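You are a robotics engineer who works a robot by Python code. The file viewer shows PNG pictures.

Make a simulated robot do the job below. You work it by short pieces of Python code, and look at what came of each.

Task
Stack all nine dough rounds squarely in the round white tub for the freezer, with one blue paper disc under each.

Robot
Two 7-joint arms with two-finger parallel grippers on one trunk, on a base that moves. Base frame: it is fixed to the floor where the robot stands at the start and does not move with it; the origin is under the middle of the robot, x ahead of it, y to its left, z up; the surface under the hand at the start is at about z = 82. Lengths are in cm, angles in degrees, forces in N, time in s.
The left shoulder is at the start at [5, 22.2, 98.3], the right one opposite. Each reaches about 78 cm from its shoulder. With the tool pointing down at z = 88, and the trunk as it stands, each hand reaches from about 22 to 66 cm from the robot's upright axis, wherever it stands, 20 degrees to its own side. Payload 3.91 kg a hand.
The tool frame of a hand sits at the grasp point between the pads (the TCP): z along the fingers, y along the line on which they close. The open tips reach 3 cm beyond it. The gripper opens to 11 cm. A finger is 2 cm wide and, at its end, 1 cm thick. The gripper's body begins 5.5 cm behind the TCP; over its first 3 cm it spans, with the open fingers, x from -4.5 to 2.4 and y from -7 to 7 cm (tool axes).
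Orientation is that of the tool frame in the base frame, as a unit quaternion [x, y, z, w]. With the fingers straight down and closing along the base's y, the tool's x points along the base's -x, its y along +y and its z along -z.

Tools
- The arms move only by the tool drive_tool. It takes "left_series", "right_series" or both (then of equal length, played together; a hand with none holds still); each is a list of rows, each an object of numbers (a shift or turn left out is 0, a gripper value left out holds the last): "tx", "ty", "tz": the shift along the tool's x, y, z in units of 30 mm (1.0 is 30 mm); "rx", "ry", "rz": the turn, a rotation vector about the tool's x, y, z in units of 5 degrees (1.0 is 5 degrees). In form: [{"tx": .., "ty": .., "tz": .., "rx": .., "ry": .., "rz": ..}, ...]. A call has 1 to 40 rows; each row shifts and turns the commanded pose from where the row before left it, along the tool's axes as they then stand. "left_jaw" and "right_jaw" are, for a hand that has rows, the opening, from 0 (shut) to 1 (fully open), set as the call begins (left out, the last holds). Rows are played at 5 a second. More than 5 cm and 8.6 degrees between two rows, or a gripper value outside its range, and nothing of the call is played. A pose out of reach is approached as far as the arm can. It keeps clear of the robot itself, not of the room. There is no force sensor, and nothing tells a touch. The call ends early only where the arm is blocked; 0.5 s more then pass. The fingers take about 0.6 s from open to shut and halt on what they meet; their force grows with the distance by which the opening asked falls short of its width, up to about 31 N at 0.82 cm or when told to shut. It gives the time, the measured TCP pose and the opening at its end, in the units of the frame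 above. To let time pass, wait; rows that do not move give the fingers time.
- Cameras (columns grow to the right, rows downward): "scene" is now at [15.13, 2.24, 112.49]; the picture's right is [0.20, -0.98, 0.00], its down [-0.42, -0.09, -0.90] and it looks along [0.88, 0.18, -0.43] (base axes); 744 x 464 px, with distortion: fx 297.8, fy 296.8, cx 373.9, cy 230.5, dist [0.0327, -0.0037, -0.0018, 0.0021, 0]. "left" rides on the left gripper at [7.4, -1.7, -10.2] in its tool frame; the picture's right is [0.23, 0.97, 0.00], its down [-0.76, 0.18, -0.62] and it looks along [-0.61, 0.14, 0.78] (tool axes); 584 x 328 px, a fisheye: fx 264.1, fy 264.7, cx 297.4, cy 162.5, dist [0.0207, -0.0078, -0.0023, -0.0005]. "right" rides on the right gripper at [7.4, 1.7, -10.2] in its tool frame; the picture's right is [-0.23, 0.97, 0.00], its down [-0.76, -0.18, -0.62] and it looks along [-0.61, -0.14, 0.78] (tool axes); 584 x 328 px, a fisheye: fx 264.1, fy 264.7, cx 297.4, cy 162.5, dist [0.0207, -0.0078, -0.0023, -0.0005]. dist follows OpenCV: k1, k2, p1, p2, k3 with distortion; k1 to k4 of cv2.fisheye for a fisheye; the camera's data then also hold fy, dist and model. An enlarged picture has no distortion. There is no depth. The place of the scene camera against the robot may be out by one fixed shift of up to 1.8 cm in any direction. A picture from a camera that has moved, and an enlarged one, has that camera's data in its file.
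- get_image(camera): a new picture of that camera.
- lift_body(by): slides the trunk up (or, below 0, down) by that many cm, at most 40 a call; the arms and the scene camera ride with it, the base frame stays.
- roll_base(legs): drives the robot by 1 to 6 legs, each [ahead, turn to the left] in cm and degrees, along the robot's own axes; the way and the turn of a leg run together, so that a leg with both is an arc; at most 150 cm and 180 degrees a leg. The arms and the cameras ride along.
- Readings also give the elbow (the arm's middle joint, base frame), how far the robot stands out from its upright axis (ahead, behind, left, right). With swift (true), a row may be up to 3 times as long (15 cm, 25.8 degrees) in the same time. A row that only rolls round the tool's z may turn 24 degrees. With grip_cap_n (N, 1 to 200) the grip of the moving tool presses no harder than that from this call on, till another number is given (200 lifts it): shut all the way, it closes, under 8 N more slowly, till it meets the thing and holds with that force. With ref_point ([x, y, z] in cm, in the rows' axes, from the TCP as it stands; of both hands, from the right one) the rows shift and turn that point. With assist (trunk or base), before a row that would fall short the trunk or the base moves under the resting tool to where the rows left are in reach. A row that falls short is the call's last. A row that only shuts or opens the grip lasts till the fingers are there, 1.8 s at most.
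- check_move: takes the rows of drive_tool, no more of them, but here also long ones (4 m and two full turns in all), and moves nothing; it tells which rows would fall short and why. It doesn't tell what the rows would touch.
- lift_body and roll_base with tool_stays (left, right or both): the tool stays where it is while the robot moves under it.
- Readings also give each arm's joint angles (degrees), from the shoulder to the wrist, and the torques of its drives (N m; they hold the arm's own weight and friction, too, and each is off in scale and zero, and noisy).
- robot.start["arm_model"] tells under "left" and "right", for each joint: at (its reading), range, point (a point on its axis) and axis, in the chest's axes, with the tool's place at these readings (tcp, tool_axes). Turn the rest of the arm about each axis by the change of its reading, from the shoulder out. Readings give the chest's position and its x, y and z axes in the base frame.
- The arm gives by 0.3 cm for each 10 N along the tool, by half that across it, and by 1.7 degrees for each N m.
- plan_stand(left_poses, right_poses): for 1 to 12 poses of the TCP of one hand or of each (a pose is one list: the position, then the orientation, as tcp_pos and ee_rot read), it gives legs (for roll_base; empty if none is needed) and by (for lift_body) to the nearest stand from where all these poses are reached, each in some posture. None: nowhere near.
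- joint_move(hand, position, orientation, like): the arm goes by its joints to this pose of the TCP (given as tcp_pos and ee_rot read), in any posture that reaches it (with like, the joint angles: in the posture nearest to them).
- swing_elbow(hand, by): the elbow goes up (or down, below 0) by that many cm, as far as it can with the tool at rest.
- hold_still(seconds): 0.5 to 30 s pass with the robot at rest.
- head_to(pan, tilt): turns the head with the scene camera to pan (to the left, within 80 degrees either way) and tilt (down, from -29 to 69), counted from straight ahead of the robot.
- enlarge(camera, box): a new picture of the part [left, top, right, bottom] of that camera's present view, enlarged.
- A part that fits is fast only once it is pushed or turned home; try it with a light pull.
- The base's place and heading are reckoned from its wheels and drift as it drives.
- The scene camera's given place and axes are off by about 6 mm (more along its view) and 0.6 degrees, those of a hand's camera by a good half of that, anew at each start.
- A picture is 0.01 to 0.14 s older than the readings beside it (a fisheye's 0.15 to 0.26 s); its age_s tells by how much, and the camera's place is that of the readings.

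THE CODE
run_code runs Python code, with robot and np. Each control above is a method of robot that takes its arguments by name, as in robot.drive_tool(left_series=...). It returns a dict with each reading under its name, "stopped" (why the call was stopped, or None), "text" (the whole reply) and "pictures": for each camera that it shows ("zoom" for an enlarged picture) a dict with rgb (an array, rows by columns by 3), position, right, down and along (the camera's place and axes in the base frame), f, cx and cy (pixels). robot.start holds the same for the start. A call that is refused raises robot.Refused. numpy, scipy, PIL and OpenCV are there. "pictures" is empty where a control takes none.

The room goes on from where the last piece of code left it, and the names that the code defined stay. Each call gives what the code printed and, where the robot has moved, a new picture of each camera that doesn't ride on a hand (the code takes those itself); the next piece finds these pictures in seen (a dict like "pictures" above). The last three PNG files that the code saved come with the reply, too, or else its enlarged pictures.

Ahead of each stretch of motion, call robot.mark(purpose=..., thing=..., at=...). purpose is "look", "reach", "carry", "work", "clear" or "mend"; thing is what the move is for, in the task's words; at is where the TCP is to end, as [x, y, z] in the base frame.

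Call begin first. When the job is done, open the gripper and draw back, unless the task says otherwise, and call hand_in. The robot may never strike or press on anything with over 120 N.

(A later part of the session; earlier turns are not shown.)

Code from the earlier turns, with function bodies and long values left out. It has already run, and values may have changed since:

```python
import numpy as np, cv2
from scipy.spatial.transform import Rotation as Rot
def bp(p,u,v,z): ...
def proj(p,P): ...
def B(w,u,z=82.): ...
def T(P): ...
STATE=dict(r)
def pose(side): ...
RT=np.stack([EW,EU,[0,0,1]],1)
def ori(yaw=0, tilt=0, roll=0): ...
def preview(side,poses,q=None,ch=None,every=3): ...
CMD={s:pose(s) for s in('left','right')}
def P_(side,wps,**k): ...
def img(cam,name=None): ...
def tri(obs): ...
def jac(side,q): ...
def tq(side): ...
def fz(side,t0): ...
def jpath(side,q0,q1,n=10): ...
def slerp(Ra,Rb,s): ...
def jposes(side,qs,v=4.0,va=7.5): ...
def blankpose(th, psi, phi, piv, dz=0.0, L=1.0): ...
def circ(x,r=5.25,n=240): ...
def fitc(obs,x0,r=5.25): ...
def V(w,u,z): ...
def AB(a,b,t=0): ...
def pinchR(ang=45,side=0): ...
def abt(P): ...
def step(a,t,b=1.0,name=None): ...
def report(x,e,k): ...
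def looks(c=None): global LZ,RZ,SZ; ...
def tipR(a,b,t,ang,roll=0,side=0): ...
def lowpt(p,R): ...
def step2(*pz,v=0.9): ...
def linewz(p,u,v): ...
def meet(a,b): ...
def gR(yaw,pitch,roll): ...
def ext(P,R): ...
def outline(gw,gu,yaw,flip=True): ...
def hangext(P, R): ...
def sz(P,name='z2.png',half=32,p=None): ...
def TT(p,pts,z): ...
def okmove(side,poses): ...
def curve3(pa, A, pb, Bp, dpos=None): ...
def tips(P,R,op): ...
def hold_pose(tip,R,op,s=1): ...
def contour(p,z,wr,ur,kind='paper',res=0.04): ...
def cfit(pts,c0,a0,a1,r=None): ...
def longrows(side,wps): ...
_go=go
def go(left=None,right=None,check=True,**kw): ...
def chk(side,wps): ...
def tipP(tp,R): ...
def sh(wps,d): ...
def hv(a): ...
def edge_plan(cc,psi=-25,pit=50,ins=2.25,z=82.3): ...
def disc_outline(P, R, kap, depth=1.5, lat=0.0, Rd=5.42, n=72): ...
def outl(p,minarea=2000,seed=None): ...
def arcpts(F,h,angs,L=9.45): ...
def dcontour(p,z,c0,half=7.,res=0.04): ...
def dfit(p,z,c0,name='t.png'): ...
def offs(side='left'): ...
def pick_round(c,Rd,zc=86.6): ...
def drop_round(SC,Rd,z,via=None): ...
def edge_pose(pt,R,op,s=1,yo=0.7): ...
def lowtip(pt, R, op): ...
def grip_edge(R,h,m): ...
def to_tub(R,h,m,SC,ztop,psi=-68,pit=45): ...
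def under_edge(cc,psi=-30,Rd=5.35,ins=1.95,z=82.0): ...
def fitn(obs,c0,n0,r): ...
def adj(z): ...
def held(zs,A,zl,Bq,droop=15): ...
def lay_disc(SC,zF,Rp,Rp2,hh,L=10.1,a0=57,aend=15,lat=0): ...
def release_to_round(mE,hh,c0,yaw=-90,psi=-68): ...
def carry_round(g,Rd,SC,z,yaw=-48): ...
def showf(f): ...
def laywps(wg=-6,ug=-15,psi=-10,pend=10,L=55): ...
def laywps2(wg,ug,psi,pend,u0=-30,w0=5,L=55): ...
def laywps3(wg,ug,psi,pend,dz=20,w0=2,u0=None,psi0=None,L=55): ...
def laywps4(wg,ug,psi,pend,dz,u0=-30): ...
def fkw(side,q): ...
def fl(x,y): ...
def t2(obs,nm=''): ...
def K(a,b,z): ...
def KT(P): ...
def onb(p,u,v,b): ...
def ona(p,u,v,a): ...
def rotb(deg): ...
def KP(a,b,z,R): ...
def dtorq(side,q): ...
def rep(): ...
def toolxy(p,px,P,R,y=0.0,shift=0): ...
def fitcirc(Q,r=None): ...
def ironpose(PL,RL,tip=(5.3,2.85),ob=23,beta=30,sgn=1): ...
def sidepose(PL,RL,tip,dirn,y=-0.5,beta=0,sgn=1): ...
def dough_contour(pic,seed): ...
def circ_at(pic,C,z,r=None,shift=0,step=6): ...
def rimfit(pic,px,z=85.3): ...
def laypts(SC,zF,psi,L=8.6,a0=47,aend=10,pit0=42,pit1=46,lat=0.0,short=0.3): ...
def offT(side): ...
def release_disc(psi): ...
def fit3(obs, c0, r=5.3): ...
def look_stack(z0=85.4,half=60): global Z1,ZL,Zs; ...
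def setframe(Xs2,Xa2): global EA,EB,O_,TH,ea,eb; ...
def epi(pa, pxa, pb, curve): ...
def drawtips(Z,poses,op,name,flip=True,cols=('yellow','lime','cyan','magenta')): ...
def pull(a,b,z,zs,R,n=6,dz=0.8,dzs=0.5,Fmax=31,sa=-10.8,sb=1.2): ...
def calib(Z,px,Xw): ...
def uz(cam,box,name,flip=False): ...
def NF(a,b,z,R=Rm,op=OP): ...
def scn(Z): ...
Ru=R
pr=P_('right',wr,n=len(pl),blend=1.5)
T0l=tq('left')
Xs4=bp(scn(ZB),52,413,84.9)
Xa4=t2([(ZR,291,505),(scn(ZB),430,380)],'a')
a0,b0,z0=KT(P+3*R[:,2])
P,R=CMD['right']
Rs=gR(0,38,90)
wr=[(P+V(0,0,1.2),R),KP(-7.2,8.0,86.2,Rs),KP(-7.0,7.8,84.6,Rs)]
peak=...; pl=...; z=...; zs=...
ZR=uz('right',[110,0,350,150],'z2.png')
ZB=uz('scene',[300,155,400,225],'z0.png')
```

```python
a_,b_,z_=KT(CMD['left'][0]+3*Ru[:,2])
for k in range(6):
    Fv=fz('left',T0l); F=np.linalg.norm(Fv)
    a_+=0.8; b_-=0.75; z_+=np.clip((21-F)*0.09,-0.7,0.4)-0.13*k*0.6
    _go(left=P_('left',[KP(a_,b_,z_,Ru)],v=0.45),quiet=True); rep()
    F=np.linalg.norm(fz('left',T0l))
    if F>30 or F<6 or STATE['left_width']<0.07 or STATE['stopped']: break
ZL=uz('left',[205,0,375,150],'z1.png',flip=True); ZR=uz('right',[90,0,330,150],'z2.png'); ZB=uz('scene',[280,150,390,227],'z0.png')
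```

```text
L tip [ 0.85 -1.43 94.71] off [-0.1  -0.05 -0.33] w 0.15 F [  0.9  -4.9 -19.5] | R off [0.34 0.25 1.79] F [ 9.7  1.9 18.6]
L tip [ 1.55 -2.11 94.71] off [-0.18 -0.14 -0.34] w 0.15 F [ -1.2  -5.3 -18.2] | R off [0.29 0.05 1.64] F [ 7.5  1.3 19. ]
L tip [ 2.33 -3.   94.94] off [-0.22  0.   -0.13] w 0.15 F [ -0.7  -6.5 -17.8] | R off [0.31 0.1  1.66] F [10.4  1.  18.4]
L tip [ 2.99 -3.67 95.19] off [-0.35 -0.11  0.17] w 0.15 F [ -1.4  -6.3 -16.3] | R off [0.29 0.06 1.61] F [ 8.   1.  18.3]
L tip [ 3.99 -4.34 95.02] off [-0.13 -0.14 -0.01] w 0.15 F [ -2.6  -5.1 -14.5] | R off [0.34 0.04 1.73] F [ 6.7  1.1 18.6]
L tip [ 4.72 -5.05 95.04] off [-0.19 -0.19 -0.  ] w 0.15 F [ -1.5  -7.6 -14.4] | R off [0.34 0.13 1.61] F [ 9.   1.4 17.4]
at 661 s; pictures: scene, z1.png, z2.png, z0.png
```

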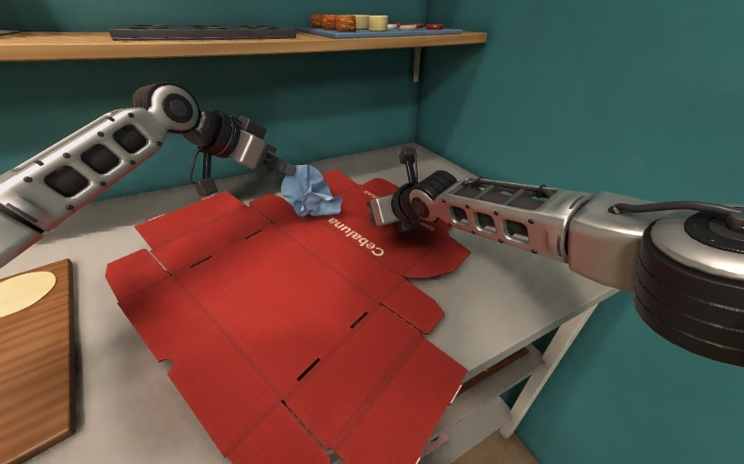

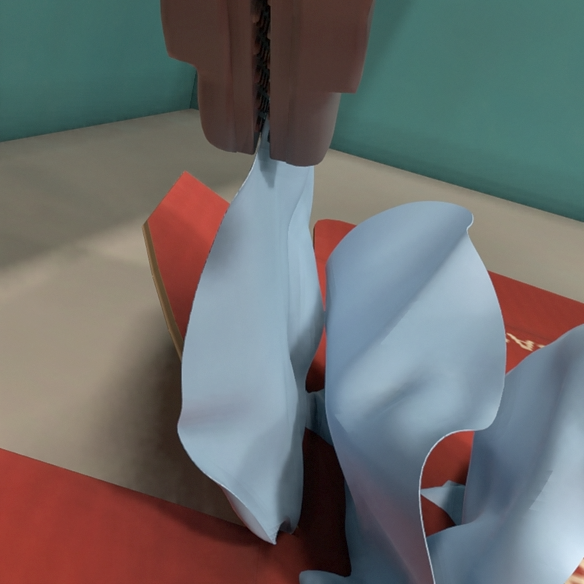

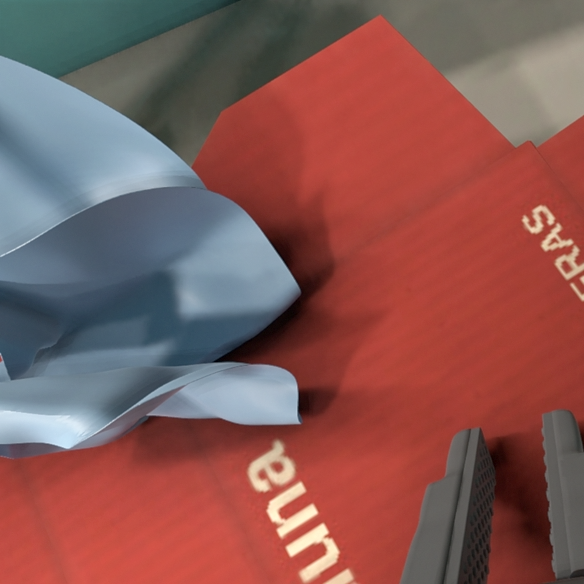

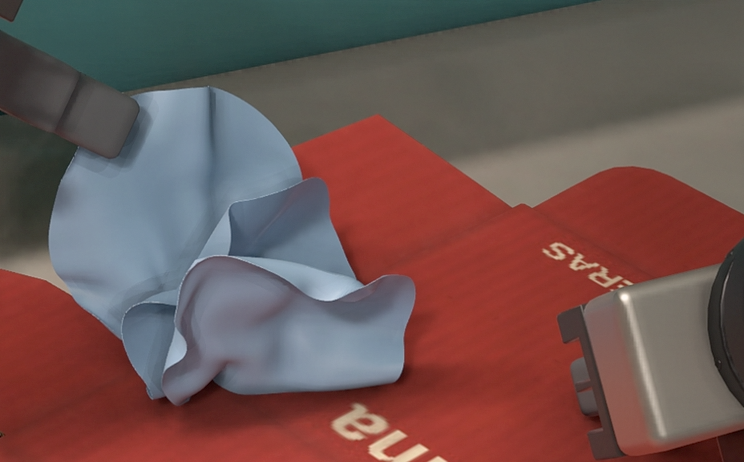

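```python
P,R=CMD['right']; PL,RL=CMD['left']
Rs=gR(16,45,90)
wr=[(P+V(-2,0,5),R),tipP((19,-29,91),slerp(R,Rs,0.5)),tipP((22.5,-16,88),Rs)]
pr=P_('right',wr,v=2.4,blend=2)
tl=T(PL+3*RL[:,2]); print(tl)
pl=[(PL,RL)]*3+P_('left',[tipP((tl[0]-1,tl[1]-1.5,93.2),RL),tipP((35.5,-26.5,92.0),RL)],n=len(pr)-1,blend=1.5)
print(len(pr),chk('right',wr+[tipP((24.5,-15.5,81.3),Rs)]))
_go(right=pr,left=pl,rj=9.8,quiet=True); rep()
ZL=uz('left',[205,0,375,150],'z1.png',flip=True); ZR=uz('right',[250,0,500,170],'z2.png'); p=img('scene')
```

```text
[ 43.67 -19.21  95.05]
16 every row is in reach
L tip [-4.44 -0.18 91.96] off [ 0.19  0.21 -0.04] w 0.15 F [-0.6  0.2  1.1] | R off [0.03 0.08 0.05] F [ 0.2  0.  -0.9]
at 665 s; pictures: scene, z1.png, z2.png
```

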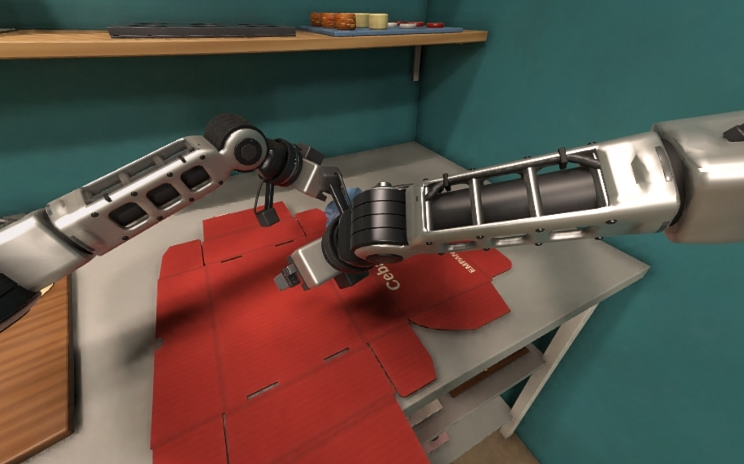

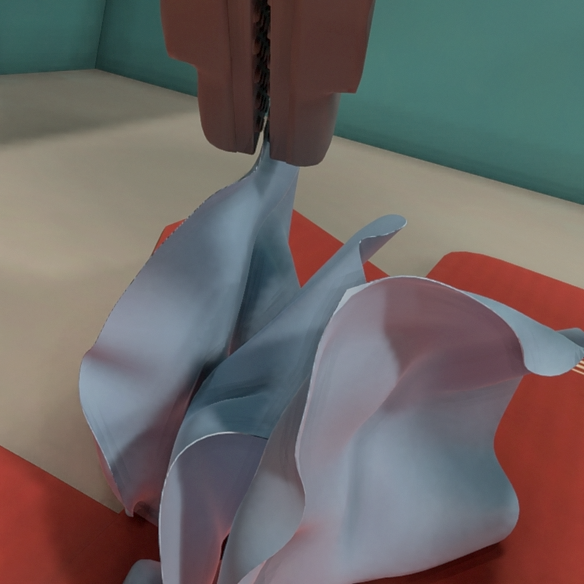

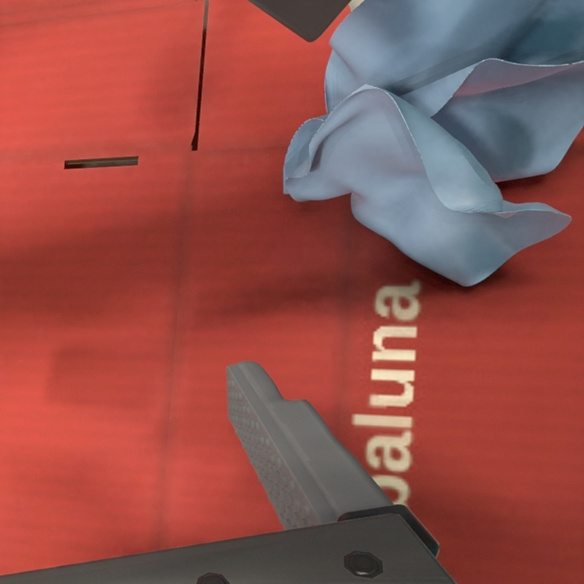

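```python
def frame_from(Z,ps,pa):
    best=None
    for z in np.arange(82.3,86,0.05):
        A_=bp(Z,*ps,z); B_=bp(Z,*pa,82.3+(z-82.3)*0.85); e=abs(np.linalg.norm(A_-B_)-11.8)
        if best is None or e<best[0]: best=(e,z,A_,B_)
    print('z',best[1]); setframe(best[2],best[3])
frame_from(ZR,(194,148),(418,282))
for s in CMD: P,R=CMD[s]; print(s,KT(P+3*R[:,2]))
print('near flap corners',T(K(-40.3,-8.5,82)),T(K(-40.3,-25,82)))
```

```text
z 83.24999999999994
O [ 36.47 -25.66] TH -1.7997018116299905
left [-0.95  0.87 92.  ]
right [-14.27  -9.21  88.  ]
near flap corners [ -3.54 -15.89  82.  ] [-3.02  0.6  82.  ]
at 665 s; pictures: none, as the robot has not moved
```

```python
Rs=gR(8,45,90)
T0r=tq('right')
wr=[KP(-9.5,-13.6,84.5,Rs),KP(-9.2,-13.6,81.3,Rs)]
_go(right=P_('right',wr,v=1.3,blend=0.6),quiet=True); T0l=tq('left'); rep()
Ru=ori(-76,48)
for (a_,b_,z_) in [(0.4,3.2,90.6),(1.2,5.0,89.3),(1.8,6.6,88.2),(2.2,7.8,87.6),(2.6,9.0,87.2)]:
    _go(left=P_('left',[KP(a_,b_,z_,Ru)],v=0.7),quiet=True); rep()
    F=fz('left',T0l)
    if np.linalg.norm(F)>13 or STATE['left_width']<0.07 or STATE['stopped']: break
L=img('left','l0.png'); ZR=uz('right',[290,0,540,170],'z2.png')
ZL=uz('left',[205,0,375,150],'z1.png',flip=True)
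```

```text
L tip [-1.03  0.85 92.11] off [-0.08  0.03  0.11] w 0.15 F [0. 0. 0.] | R off [0.21 0.18 1.71] F [ 4.3  2.4 28.2]
L tip [ 0.41  3.34 90.66] off [ 0.   -0.13  0.05] w 0.15 F [-0.4  1.3  0.8] | R off [0.2  0.18 1.7 ] F [ 2.2  1.8 27.9]
L tip [ 1.27  4.95 89.27] off [ 0.06  0.06 -0.04] w 0.15 F [1.  0.5 0.9] | R off [0.2  0.18 1.7 ] F [ 1.9  1.5 28.3]
L tip [ 1.91  6.45 88.08] off [ 0.1   0.14 -0.12] w 0.15 F [0.7 2.7 0. ] | R off [0.2  0.18 1.71] F [ 2.9  1.9 27.4]
L tip [ 2.23  7.43 87.22] off [ 0.04  0.35 -0.36] w 0.15 F [ 0.7  5.7 -3.2] | R off [0.21 0.2  1.71] F [ 1.   1.2 28.2]
L tip [ 2.57  8.66 86.89] off [-0.02  0.32 -0.29] w 0.15 F [-1.9  9.3 -3.5] | R off [0.21 0.2  1.71] F [ 2.7  1.4 27.4]
at 675 s; pictures: scene, l0.png, z2.png, z1.png
```

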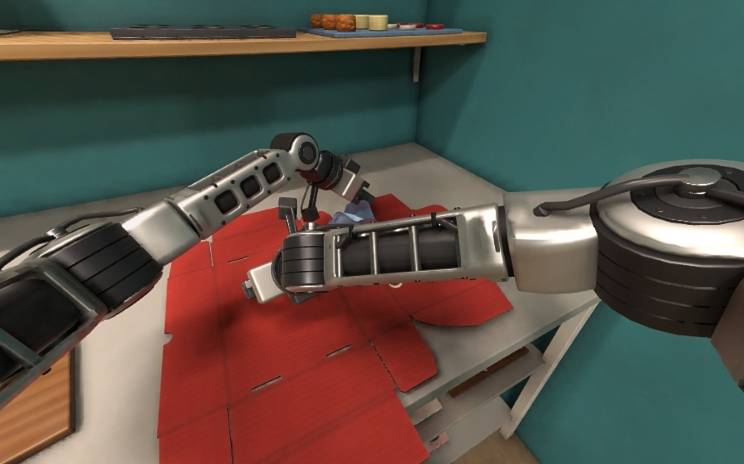

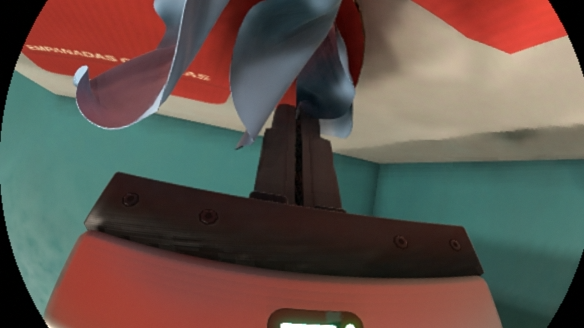

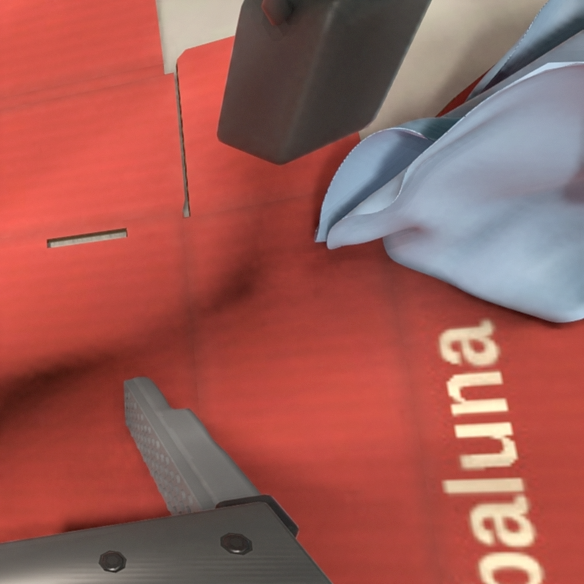

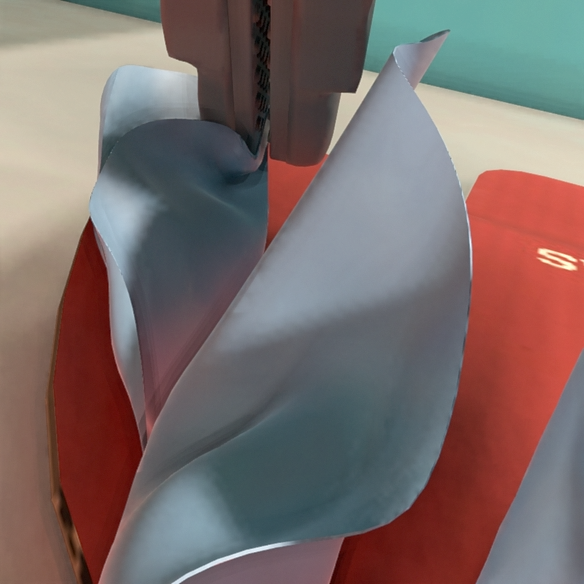

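```python
for (a_,b_,z_) in [(2.8,9.9,87.1),(3.0,10.8,87.0),(3.2,11.7,87.0)]:
    _go(left=P_('left',[KP(a_,b_,z_,Ru)],v=0.45),quiet=True); rep()
    F=fz('left',T0l)
    if np.linalg.norm(F)>18 or STATE['left_width']<0.07 or STATE['stopped']: break
L=img('left','l0.png'); ZR=uz('right',[290,0,540,170],'z2.png')
ZL=uz('left',[235,0,405,150],'z1.png',flip=True)
```

```text
L tip [ 2.8   9.68 86.87] off [ 0.01  0.2  -0.21] w 0.15 F [-1.9  8.9 -3.7] | R off [0.21 0.2  1.71] F [ 3.3  1.9 26.6]
L tip [ 3.02 10.7  86.94] off [ 0.01  0.09 -0.06] w 0.15 F [ 2.3  2.1 -3.2] | R off [0.2  0.21 1.71] F [ 3.8  2.3 26.9]
L tip [ 3.14 11.64 86.77] off [-0.06  0.06 -0.23] w 0.15 F [ 0.1  5.9 -2.5] | R off [0.2  0.21 1.71] F [ 0.9  1.4 28.4]
at 679 s; pictures: scene, l0.png, z2.png, z1.png
```

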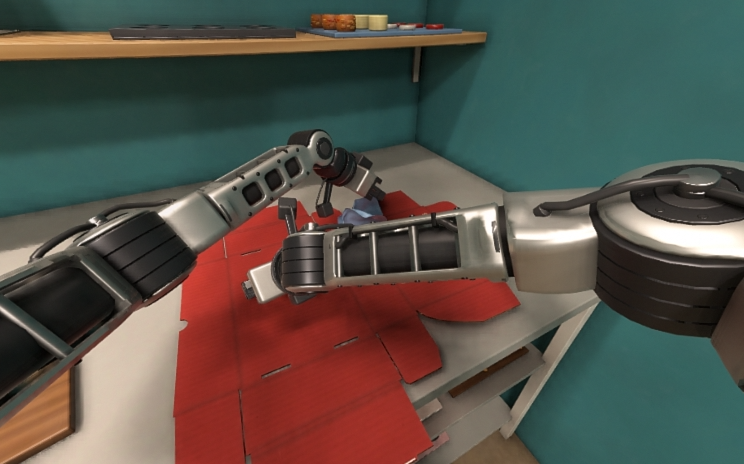

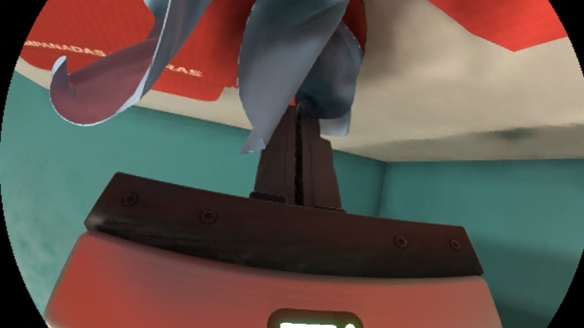

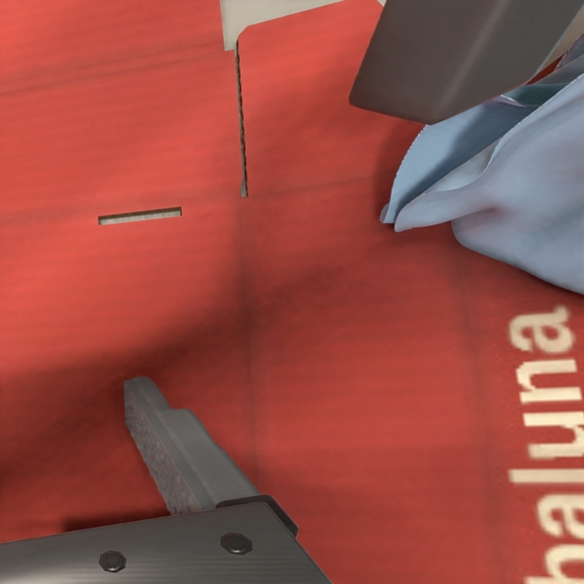

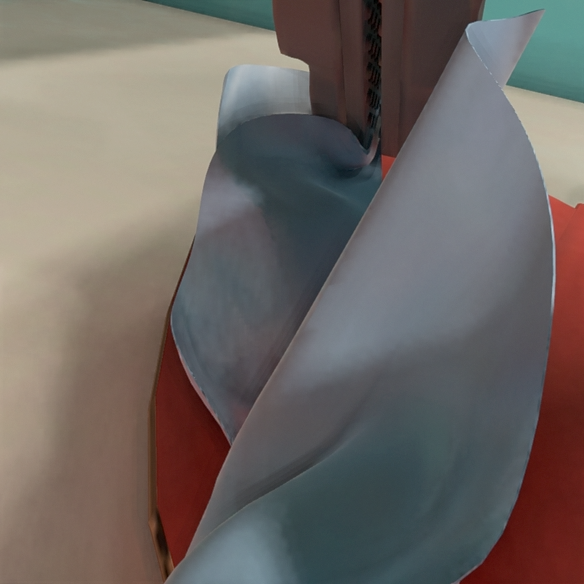

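```python
frame_from(ZR,(244,195),(564,307))
Rs=gR(-12,68,90)
P,R=CMD['right']
hp=(-21,13.5)
wr=[(P+V(-1,0,6.5),R),KP(-19,2,89,slerp(R,Rs,0.6)),KP(*hp,85.0,Rs),KP(*hp,81.1,Rs)]
print(T(K(*hp,82)),chk('right',wr))
Ru2=ori(-72,48)
wl=[KP(1.0,3,90.0,Ru),KP(1.5,-1,90.0,Ru2)]
print(chk('left',wl+[KP(6,-4.6,87,Ru2),KP(11,-8,87,Ru2)]))
```

```text
z 82.49999999999999
O [ 37.16 -28.72] TH -1.5993801785740303
[ 15.8  -41.63  82.  ] every row is in reach
every row is in reach
at 683 s; pictures: scene
```

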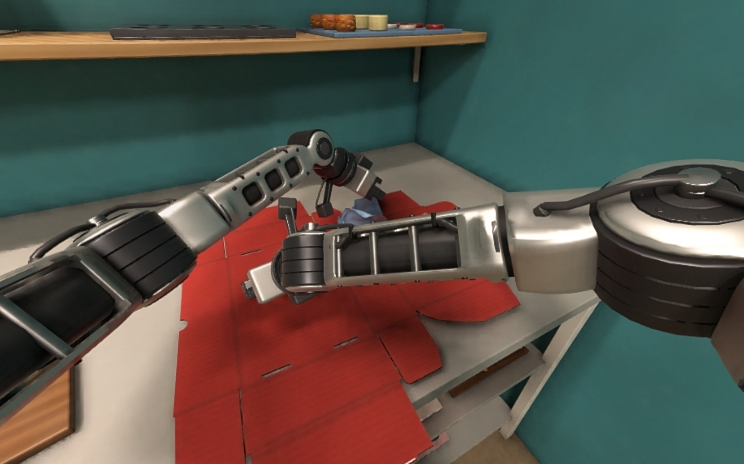

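```python
wr=[(P+V(-1,0,6.5),R),KP(-19,2,89,slerp(R,Rs,0.6)),KP(*hp,85.5,Rs),KP(*hp,80.8,Rs)]
pr=[(P,R)]*2+P_('right',wr,v=2.0,blend=1.2); pl=P_('left',wl,v=1.4,blend=1.5)
_go(left=pl,right=pr,rj=6,quiet=True); T0l=tq('left'); rep()
Ru=Ru2
for (a_,b_,z_) in [(4.5,-3.3,88.2),(6.0,-4.3,87.2),(7.0,-5.0,87.0),(7.9,-5.6,86.9),(8.8,-6.2,86.9),(9.7,-6.8,86.9)]:
    _go(left=P_('left',[KP(a_,b_,z_,Ru)],v=0.7),quiet=True); rep()
    F=fz('left',T0l)
    if np.linalg.norm(F)>19 or STATE['left_width']<0.07 or STATE['stopped']: break
L=img('left','l0.png'); ZB=uz('scene',[280,165,400,249],'z0.png')
u,v=proj(L,K(1,0,84))[0]; ZL=uz('left',[u-70,v-60,u+70,v+60],'z1.png',flip=True)
```

```text
L tip [ 1.59 -1.1  89.91] off [ 0.09  0.11 -0.11] w 0.15 F [0. 0. 0.] | R off [0.2  0.11 1.77] F [-0.9  0.9 21.6]
L tip [ 4.52 -3.03 88.2 ] off [ 0.02 -0.25 -0.02] w 0.15 F [-0.3 -2.9 -2.2] | R off [0.21 0.11 1.78] F [-0.5  1.  21.3]
L tip [ 5.78 -3.96 87.09] off [-0.22 -0.32 -0.12] w 0.15 F [-4.9 -5.3 -3.5] | R off [0.25 0.35 1.77] F [ 2.   2.3 21.2]
L tip [ 6.48 -4.47 86.8 ] off [-0.5  -0.5  -0.21] w 0.15 F [-7.7 -9.5 -4.2] | R off [0.41 0.38 1.88] F [ 5.5  3.3 21.1]
L tip [ 7.19 -4.89 86.69] off [-0.67 -0.66 -0.22] w 0.15 F [-15.2  -8.1  -4.6] | R off [0.58 0.51 1.91] F [ 9.4  4.6 21.2]
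L tip [ 7.77 -5.27 86.63] off [-0.96 -0.87 -0.28] w 0.15 F [-20.5 -10.9  -4.8] | R off [0.75 0.62 1.94] F [14.2  6.  21.7]
at 698 s; pictures: scene, l0.png, z0.png, z1.png
```

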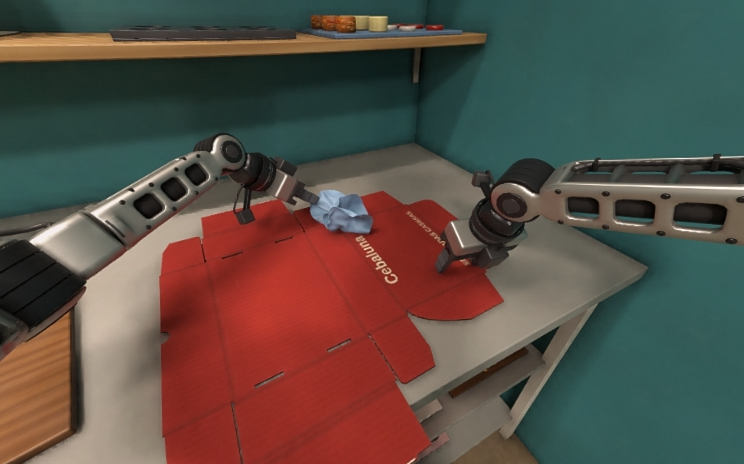

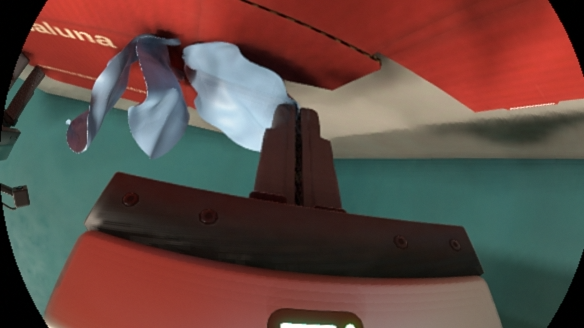

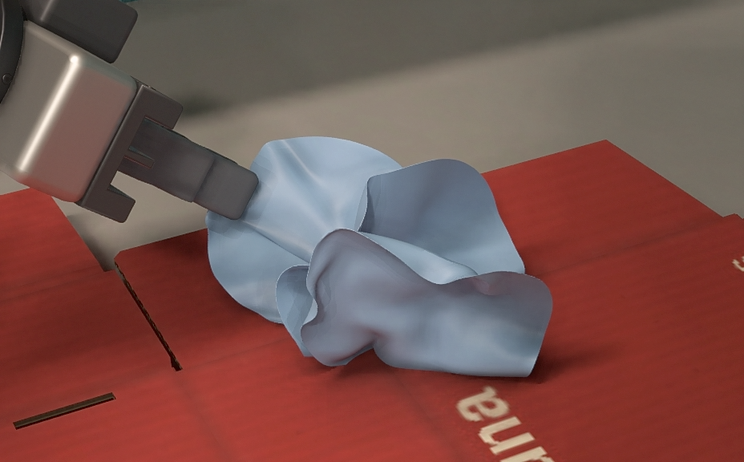

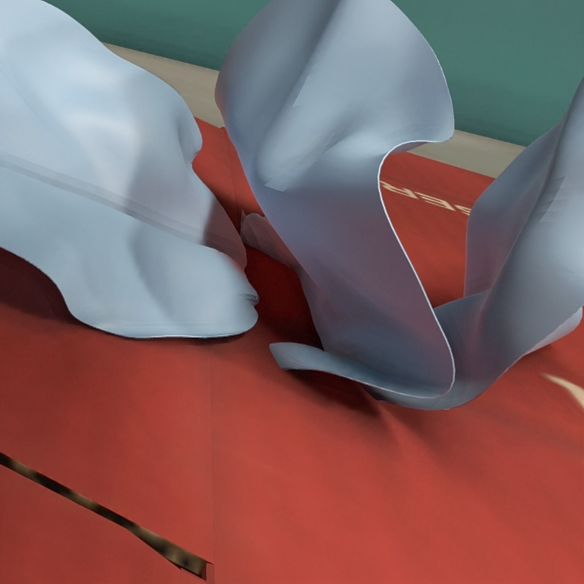

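```python
ZL2=uz('left',[140,20,215,85],'z1.png',flip=True); ZB2=uz('scene',[318,208,358,236],'z0.png'); ZR=img('right','z2.png')
```

```text
at 698 s; pictures: z1.png, z0.png, z2.png
```

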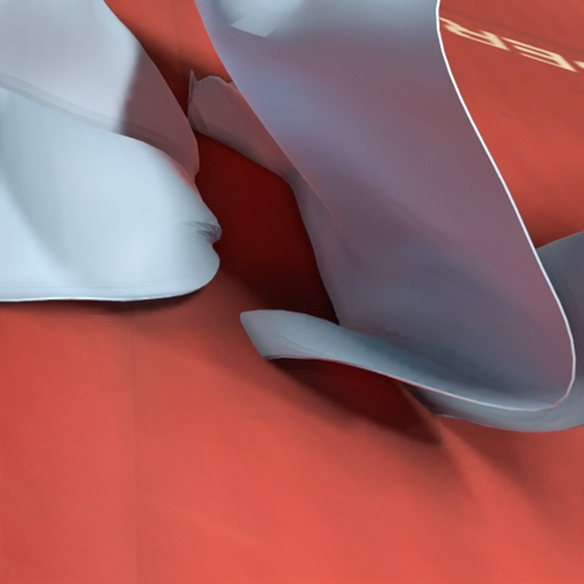

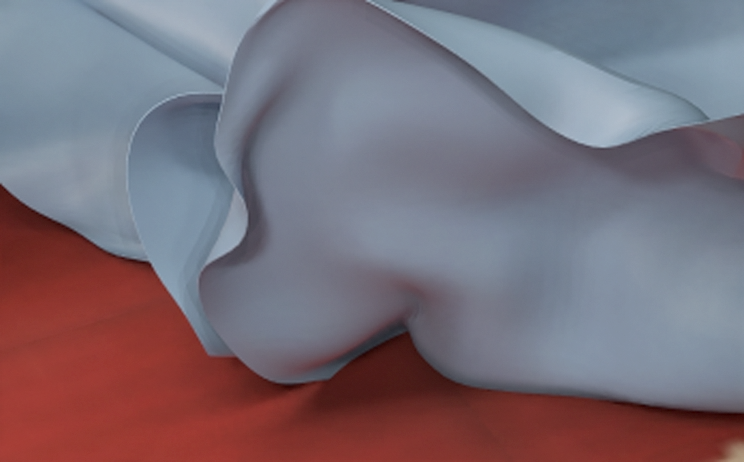

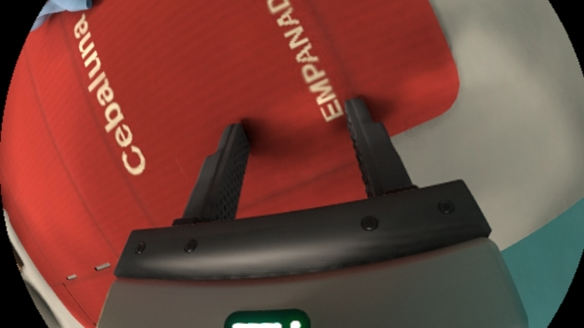

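```python
_go(right=P_('right',[KP(hp[0]-0.5,hp[1]+0.3,79.6,Rs)],v=0.5),quiet=True); rep()
for (a_,b_,z_) in [(9.7,-6.8,87.0),(10.6,-7.4,87.2),(11.5,-8.0,87.4),(12.3,-8.5,87.6)]:
    _go(left=P_('left',[KP(a_,b_,z_,Ru)],v=0.4),quiet=True); rep()
    F=fz('left',T0l)
    if np.linalg.norm(F)>36 or np.linalg.norm(F)<10 or STATE['left_width']<0.07 or STATE['stopped']: break
L=img('left'); ZB=uz('scene',[280,165,400,249],'z0.png')
u,v=proj(L,K(1.5,0,84))[0]; ZL=uz('left',[u-55,v-45,u+55,v+45],'z1.png',flip=True)
```

```text
L tip [ 7.68 -5.21 86.57] off [-1.06 -0.92 -0.35] w 0.15 F [-20.7 -11.7  -5.5] | R off [1.24 0.92 3.21] F [22.7 12.4 36.1]
L tip [ 8.03 -5.41 86.57] off [-1.56 -1.29 -0.44] w 0.14 F [-28.2 -17.6  -6.6] | R off [1.23 0.91 3.25] F [23.6 12.4 34.9]
L tip [ 8.59 -5.72 86.86] off [-1.88 -1.56 -0.36] w 0.15 F [-38.4 -18.3  -6.6] | R off [1.41 1.05 3.2 ] F [29.6 13.6 34.4]
at 702 s; pictures: scene, z0.png, z1.png
```

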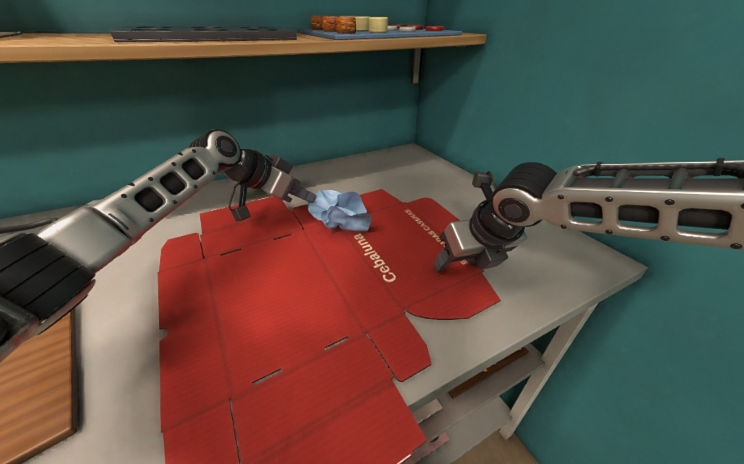

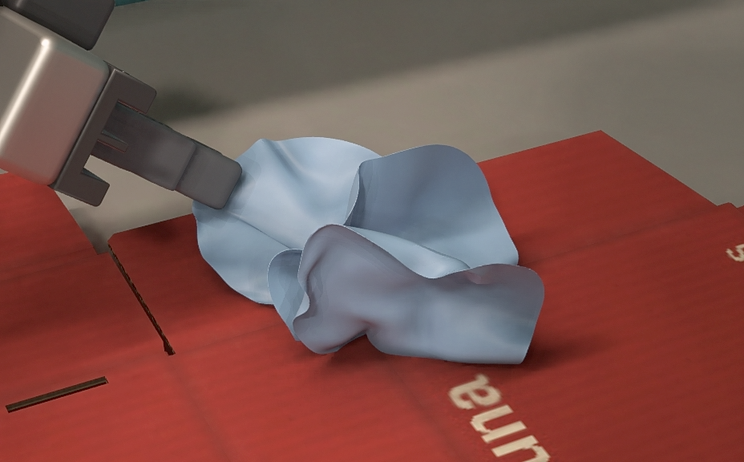

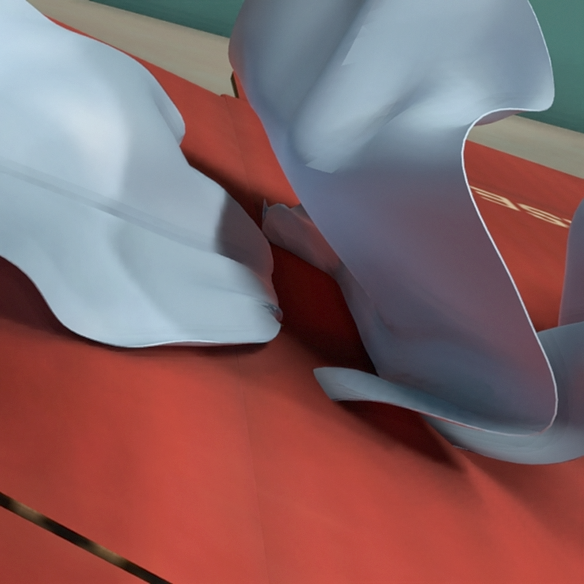

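```python
Ru=ori(-84,50)
pl=P_('left',[KP(6.5,-4.3,87.2,Ru2),KP(3.5,-2.2,89.8,Ru2),KP(0.9,-0.6,90.9,Ru)],v=1.2,blend=1.2)
pr=P_('right',[KP(hp[0],hp[1],80.9,Rs)],n=5)
_go(left=pl,right=pr,quiet=True); rep()
L=img('left'); ZB=uz('scene',[290,165,390,235],'z0.png')
ZL=uz('left',[205,0,375,150],'z1.png',flip=True)
```

```text
L tip [ 1.19 -0.63 90.97] off [0.28 0.03 0.06] w 0.11 F [ 0.3  0.5 -1.3] | R off [0.55 0.35 1.66] F [ 9.6  4.9 19.4]
at 705 s; pictures: scene, z0.png, z1.png
```

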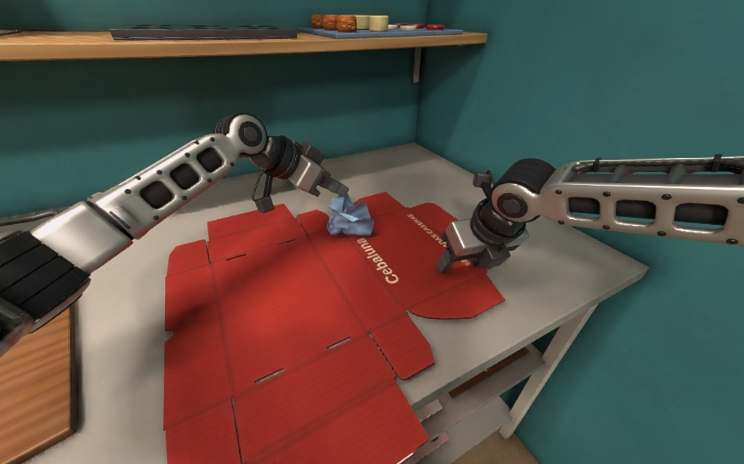

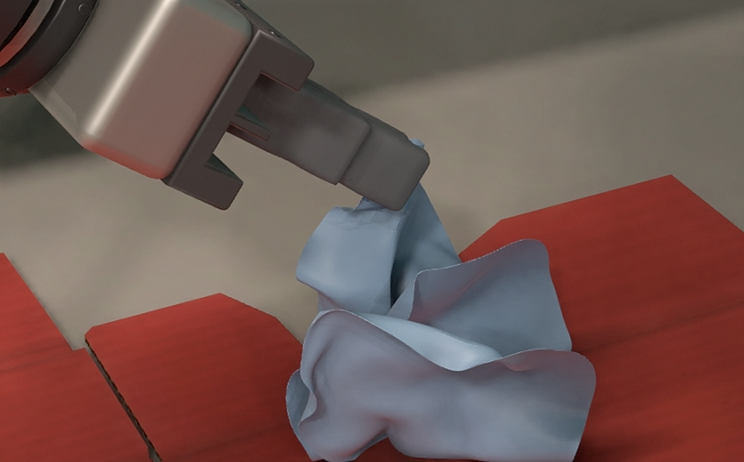

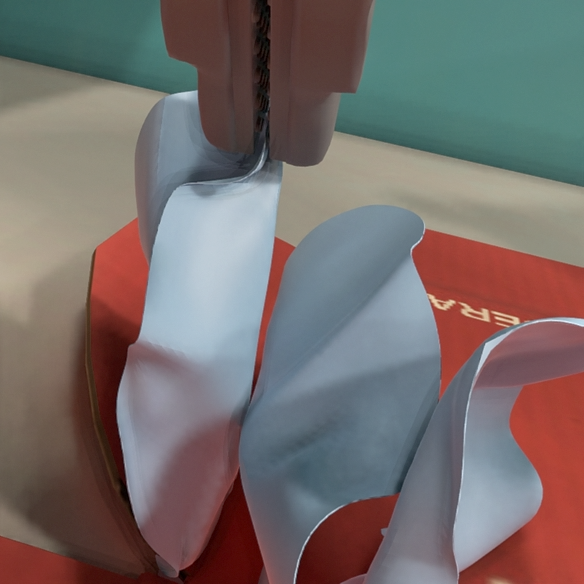

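```python
P,R=CMD['left']; PR,RR=CMD['right']
Rz=Rot.from_euler('z',7.6,degrees=True).as_matrix()
tr=T(PR+3*RR[:,2])
Rs=Rz@RR; hold=tipP((tr[0]-2.8,tr[1]+2.5,tr[2]),Rs)
O2=np.array([32.6,-23.4])
Rv=ori(-174,0)
print(np.round(RT.T@Rv,2))
wl=[(P-3*R[:,2]+V(0,0,1),R),tipP((35.5,-22,95),ori(-125,15)),tipP((34.6,-23,94),Rv)]
print(chk('left',wl+[tipP((34.6,-23,83.6),Rv),tipP((42,-21,84.5),ori(-174,-22))]),chk('right',[hold]))
pl=[(P,R)]+P_('left',wl,v=2,va=8,blend=2); print(len(pl))
preview('left',pl)
```

```text
[[ 0.99  0.1   0.  ]
 [ 0.1  -0.99  0.  ]
 [ 0.    0.   -1.  ]]
every row is in reach every row is in reach
18
0 [ 37.8 -25.9  92.8] [ 65.  39. -50.  71.  83. -58. -26.] 0.0 elbow [21. 12. 99.]
3 [ 37.5 -23.6  95.7] [ 67.  42. -49.  74.  86. -64. -27.] 0.0 elbow [ 22.  14. 100.]
6 [ 36.8 -22.5  96.8] [ 78.  36. -54.  61.  88. -83. -44.] 0.0 elbow [ 22.  10. 104.]
9 [ 36.1 -21.6  97.7] [ 87.  28. -61.  47.  85. -99. -62.] 0.0 elbow [ 22.   5. 107.]
12 [ 35.5 -22.   97.6] [  91.   22.  -66.   41.   81. -104.  -84.] 0.0 elbow [ 21.   2. 109.]
15 [ 34.9 -22.7  97.2] [  92.   20.  -70.   41.   78. -104. -104.] 0.0 elbow [ 20.   1. 109.]
17 [ 34.6 -23.   97. ] [  92.   19.  -72.   43.   77. -104. -111.] 0.0 elbow [ 20.   1. 109.]
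at 705 s; pictures: scene
```

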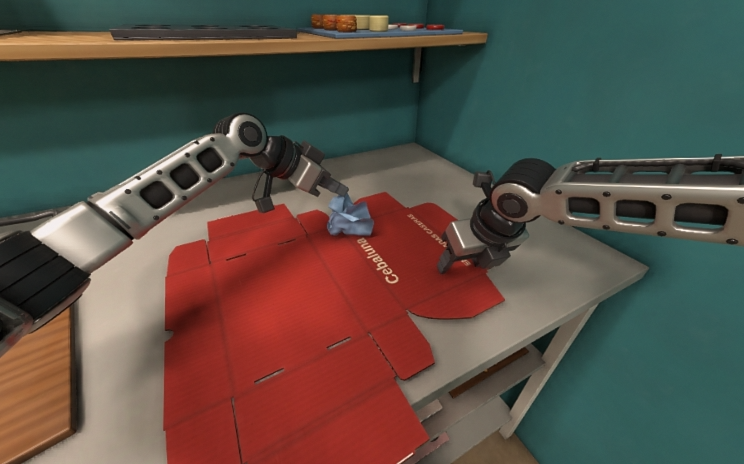

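```python
pr=[CMD['right']]*5+P_('right',[hold],n=8)
robot.mark(purpose='mend',thing='stuck blue paper disc',at=B(34.6,-23,86.6).tolist())
_go(left=pl,right=pr,lj=3.0,quiet=True); rep()
L=img('left','l0.png')
u,v=proj(L,B(33,-24,85))[0]; ZL=uz('left',[u-75,v-65,u+75,v+65],'z1.png'); ZB=uz('scene',[290,185,390,255],'z0.png')
```

```text
L tip [-2.7  -5.41 93.88] off [ 0.   -0.23 -0.12] w 3.04 F [ 1.1  0.5 -2.4] | R off [ 0.6  -0.17  1.77] F [10.8 -3.6 19. ]
at 710 s; pictures: scene, l0.png, z1.png, z0.png
```

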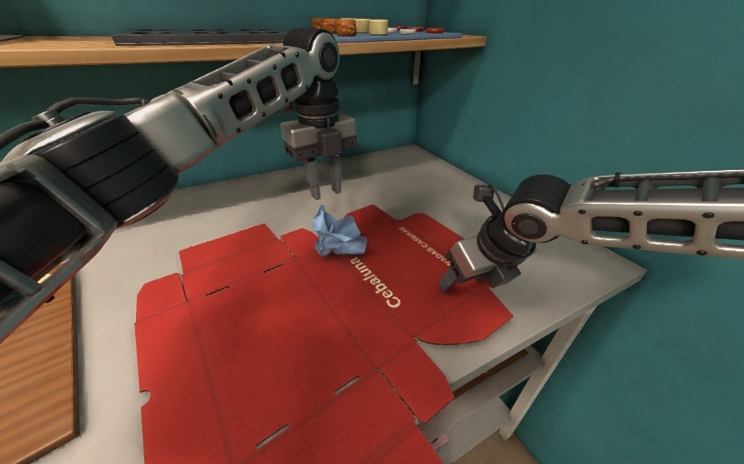

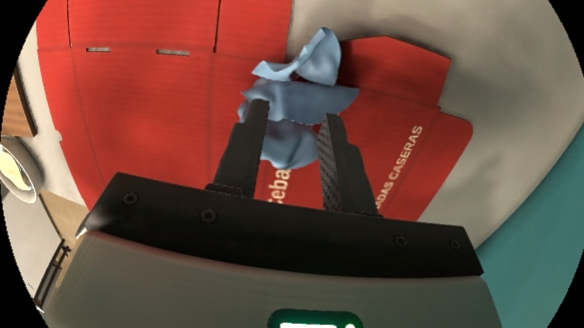

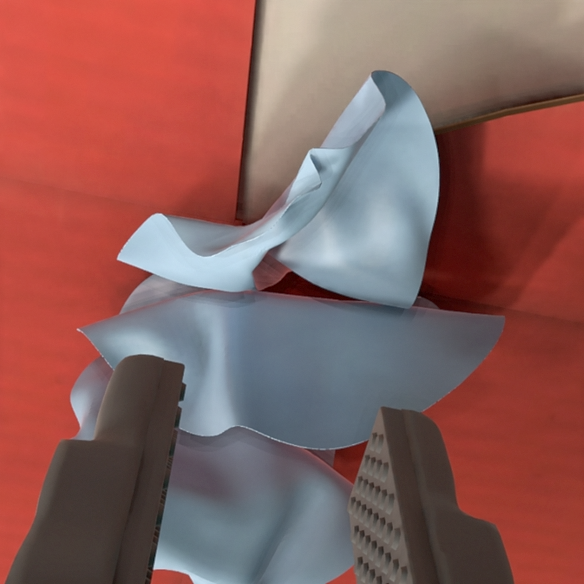

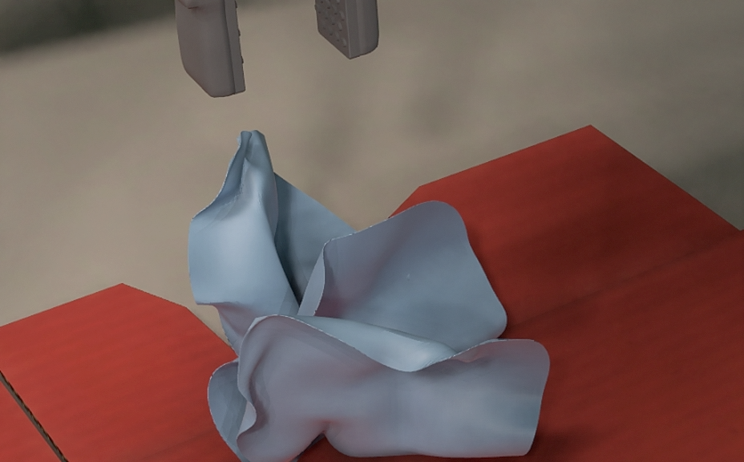

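```python
P,R=pose('left')
ZBc,s_=calib(ZB,[(244,93)],[P+R@np.array([-1,-1.52,3])]); print(s_, KT(P+R@np.array([-1,-1.52,3])), KT(P+R@np.array([-1,1.52,3])))
print([np.round(proj(ZB,P+R@np.array([x,y,3]))[0]) for x in(-1,1) for y in(-1.52,1.52)])
Xs4=bp(L,216,52,82.6); print('slot',T(Xs4)); 
apx=T(bp(ZL,236,219,82.7)); print('dust edge near apex',apx, 'far',T(bp(ZL,256,5,82.7)))
print('crease L',T(bp(ZL,10,178,82.6)),T(bp(ZL,130,207,82.6)),'R',T(bp(ZL,583,335,82.6)))
for nm,a_,b_ in [('corner',(118,260),(196,303)),('upper',(160,214),(191,218)),('top',(314,150),(246,131)),('8 left top',(80,328),(326,240))]:
    t2([(ZL,*a_),(scn(ZB),*b_)],nm)
ZL2=uz('left',[245,45,315,100],'z1.png')
```

```text
[ 0.04 -0.08  0.11] [-3.9  -6.79 93.87] [-3.49 -3.77 93.88]
[array([246.,  88.]), array([343.,  58.]), array([214.,  59.]), array([310.,  30.])]
slot [ 33.24 -15.46  82.6 ]
dust edge near apex [ 34.18 -22.11  82.7 ] far [ 38.88 -21.11  82.7 ]
crease L [ 33.21 -16.36  82.6 ] [ 33.53 -19.42  82.6 ] R [ 34.35 -32.45  82.6 ]
corner [ 33.83 -19.7   87.19] [[1.8, 1.0], [-1.4, 0.4]]
upper [ 35.63 -20.37  88.91] [[2.4, 1.4], [-1.7, 0.5]]
top [ 37.89 -22.84  89.96] [[10.5, 7.1], [-6.9, 2.1]]
8 left top [ 32.41 -21.28  89.36] [[83.7, 55.0], [-71.0, 12.0]]
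at 710 s; pictures: z1.png
```

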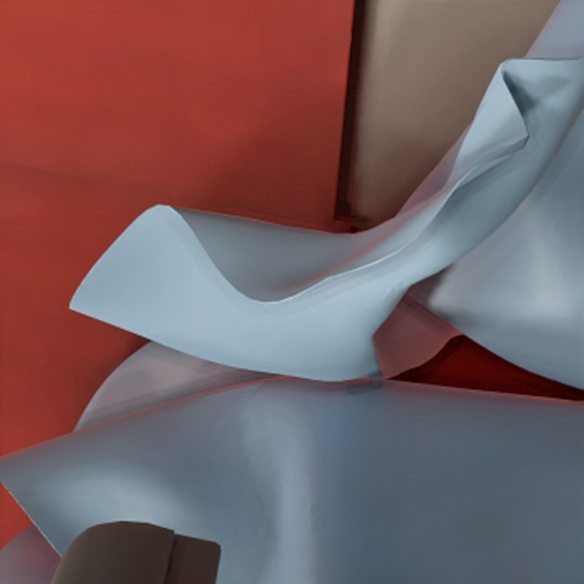

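```python
TH=3.5; O_=np.array([33.7,-22.3]); ea=np.array([np.cos(np.radians(TH)),np.sin(np.radians(TH))]); eb=np.array([ea[1],-ea[0]]); EA=V(*ea,0); EB=V(*eb,0)
for px,zz in [((250,292),86.3),((170,300),86.3),((80,328),86.5),((140,285),84),((270,258),83.0),((415,305),83.0)]: print(px,KT(bp(ZL,*px,zz)))
Rv=ori(TH-90,12)
wl=[KP(1.3,-2.2,91.3,Rv)]
print(chk('left',wl+[KP(1.1,-1.0,83.8,Rv)]))
go(left=P_('left',wl,va=9),lj=3.4,quiet=True)
L=img('left','l0.png'); P,R=pose('left'); print(KT(P+3*R[:,2]))
u,v=proj(L,K(0,-1,86))[0]; ZL=uz('left',[u-70,v-55,u+70,v+75],'z1.png',flip=True)
```

```text
(250, 292) [ 0.05  0.42 86.3 ]
(170, 300) [-0.65 -1.35 86.3 ]
(80, 328) [-1.82 -3.28 86.5 ]
(140, 285) [-1.41 -2.2  84.  ]
(270, 258) [-0.15  0.95 83.  ]
(415, 305) [-0.31  5.12 83.  ]
every row is in reach
[ 1.24 -2.11 91.26]
at 713 s; pictures: scene, l0.png, z1.png
```

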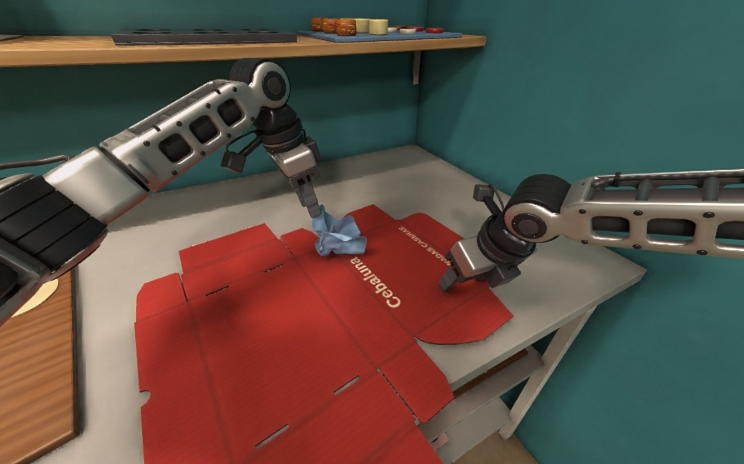

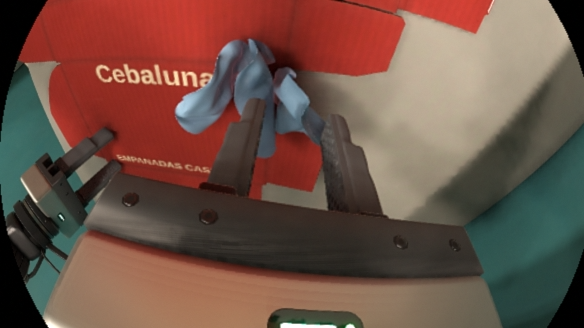

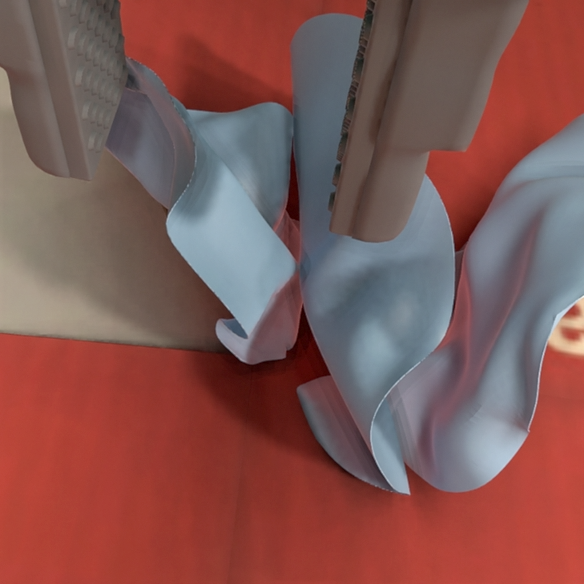

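```python
Rq=ori(TH-90+8,48)
wl=[KP(1.2,-4.2,88.5,slerp(Rv,Rq,0.6)),KP(0.9,-4.6,84.9,Rq)]
print(chk('left',wl),'cam z',(wl[-1][0]+Rq@np.array([7.4,-1.7,-10.2]))[2])
ZLprev=ZL
go(left=P_('left',wl,v=1.5,va=7,blend=1.5),lj=2.6,quiet=True)
P,R=pose('left'); print(KT(P+3*R[:,2]))
ZL=uz('left',[225,55,355,165],'z1.png',flip=True); ZB=uz('scene',[290,200,360,262],'z0.png')
```

```text
every row is in reach cam z 88.23325229540421
[ 0.89 -4.39 84.86]
at 715 s; pictures: scene, z1.png, z0.png
```

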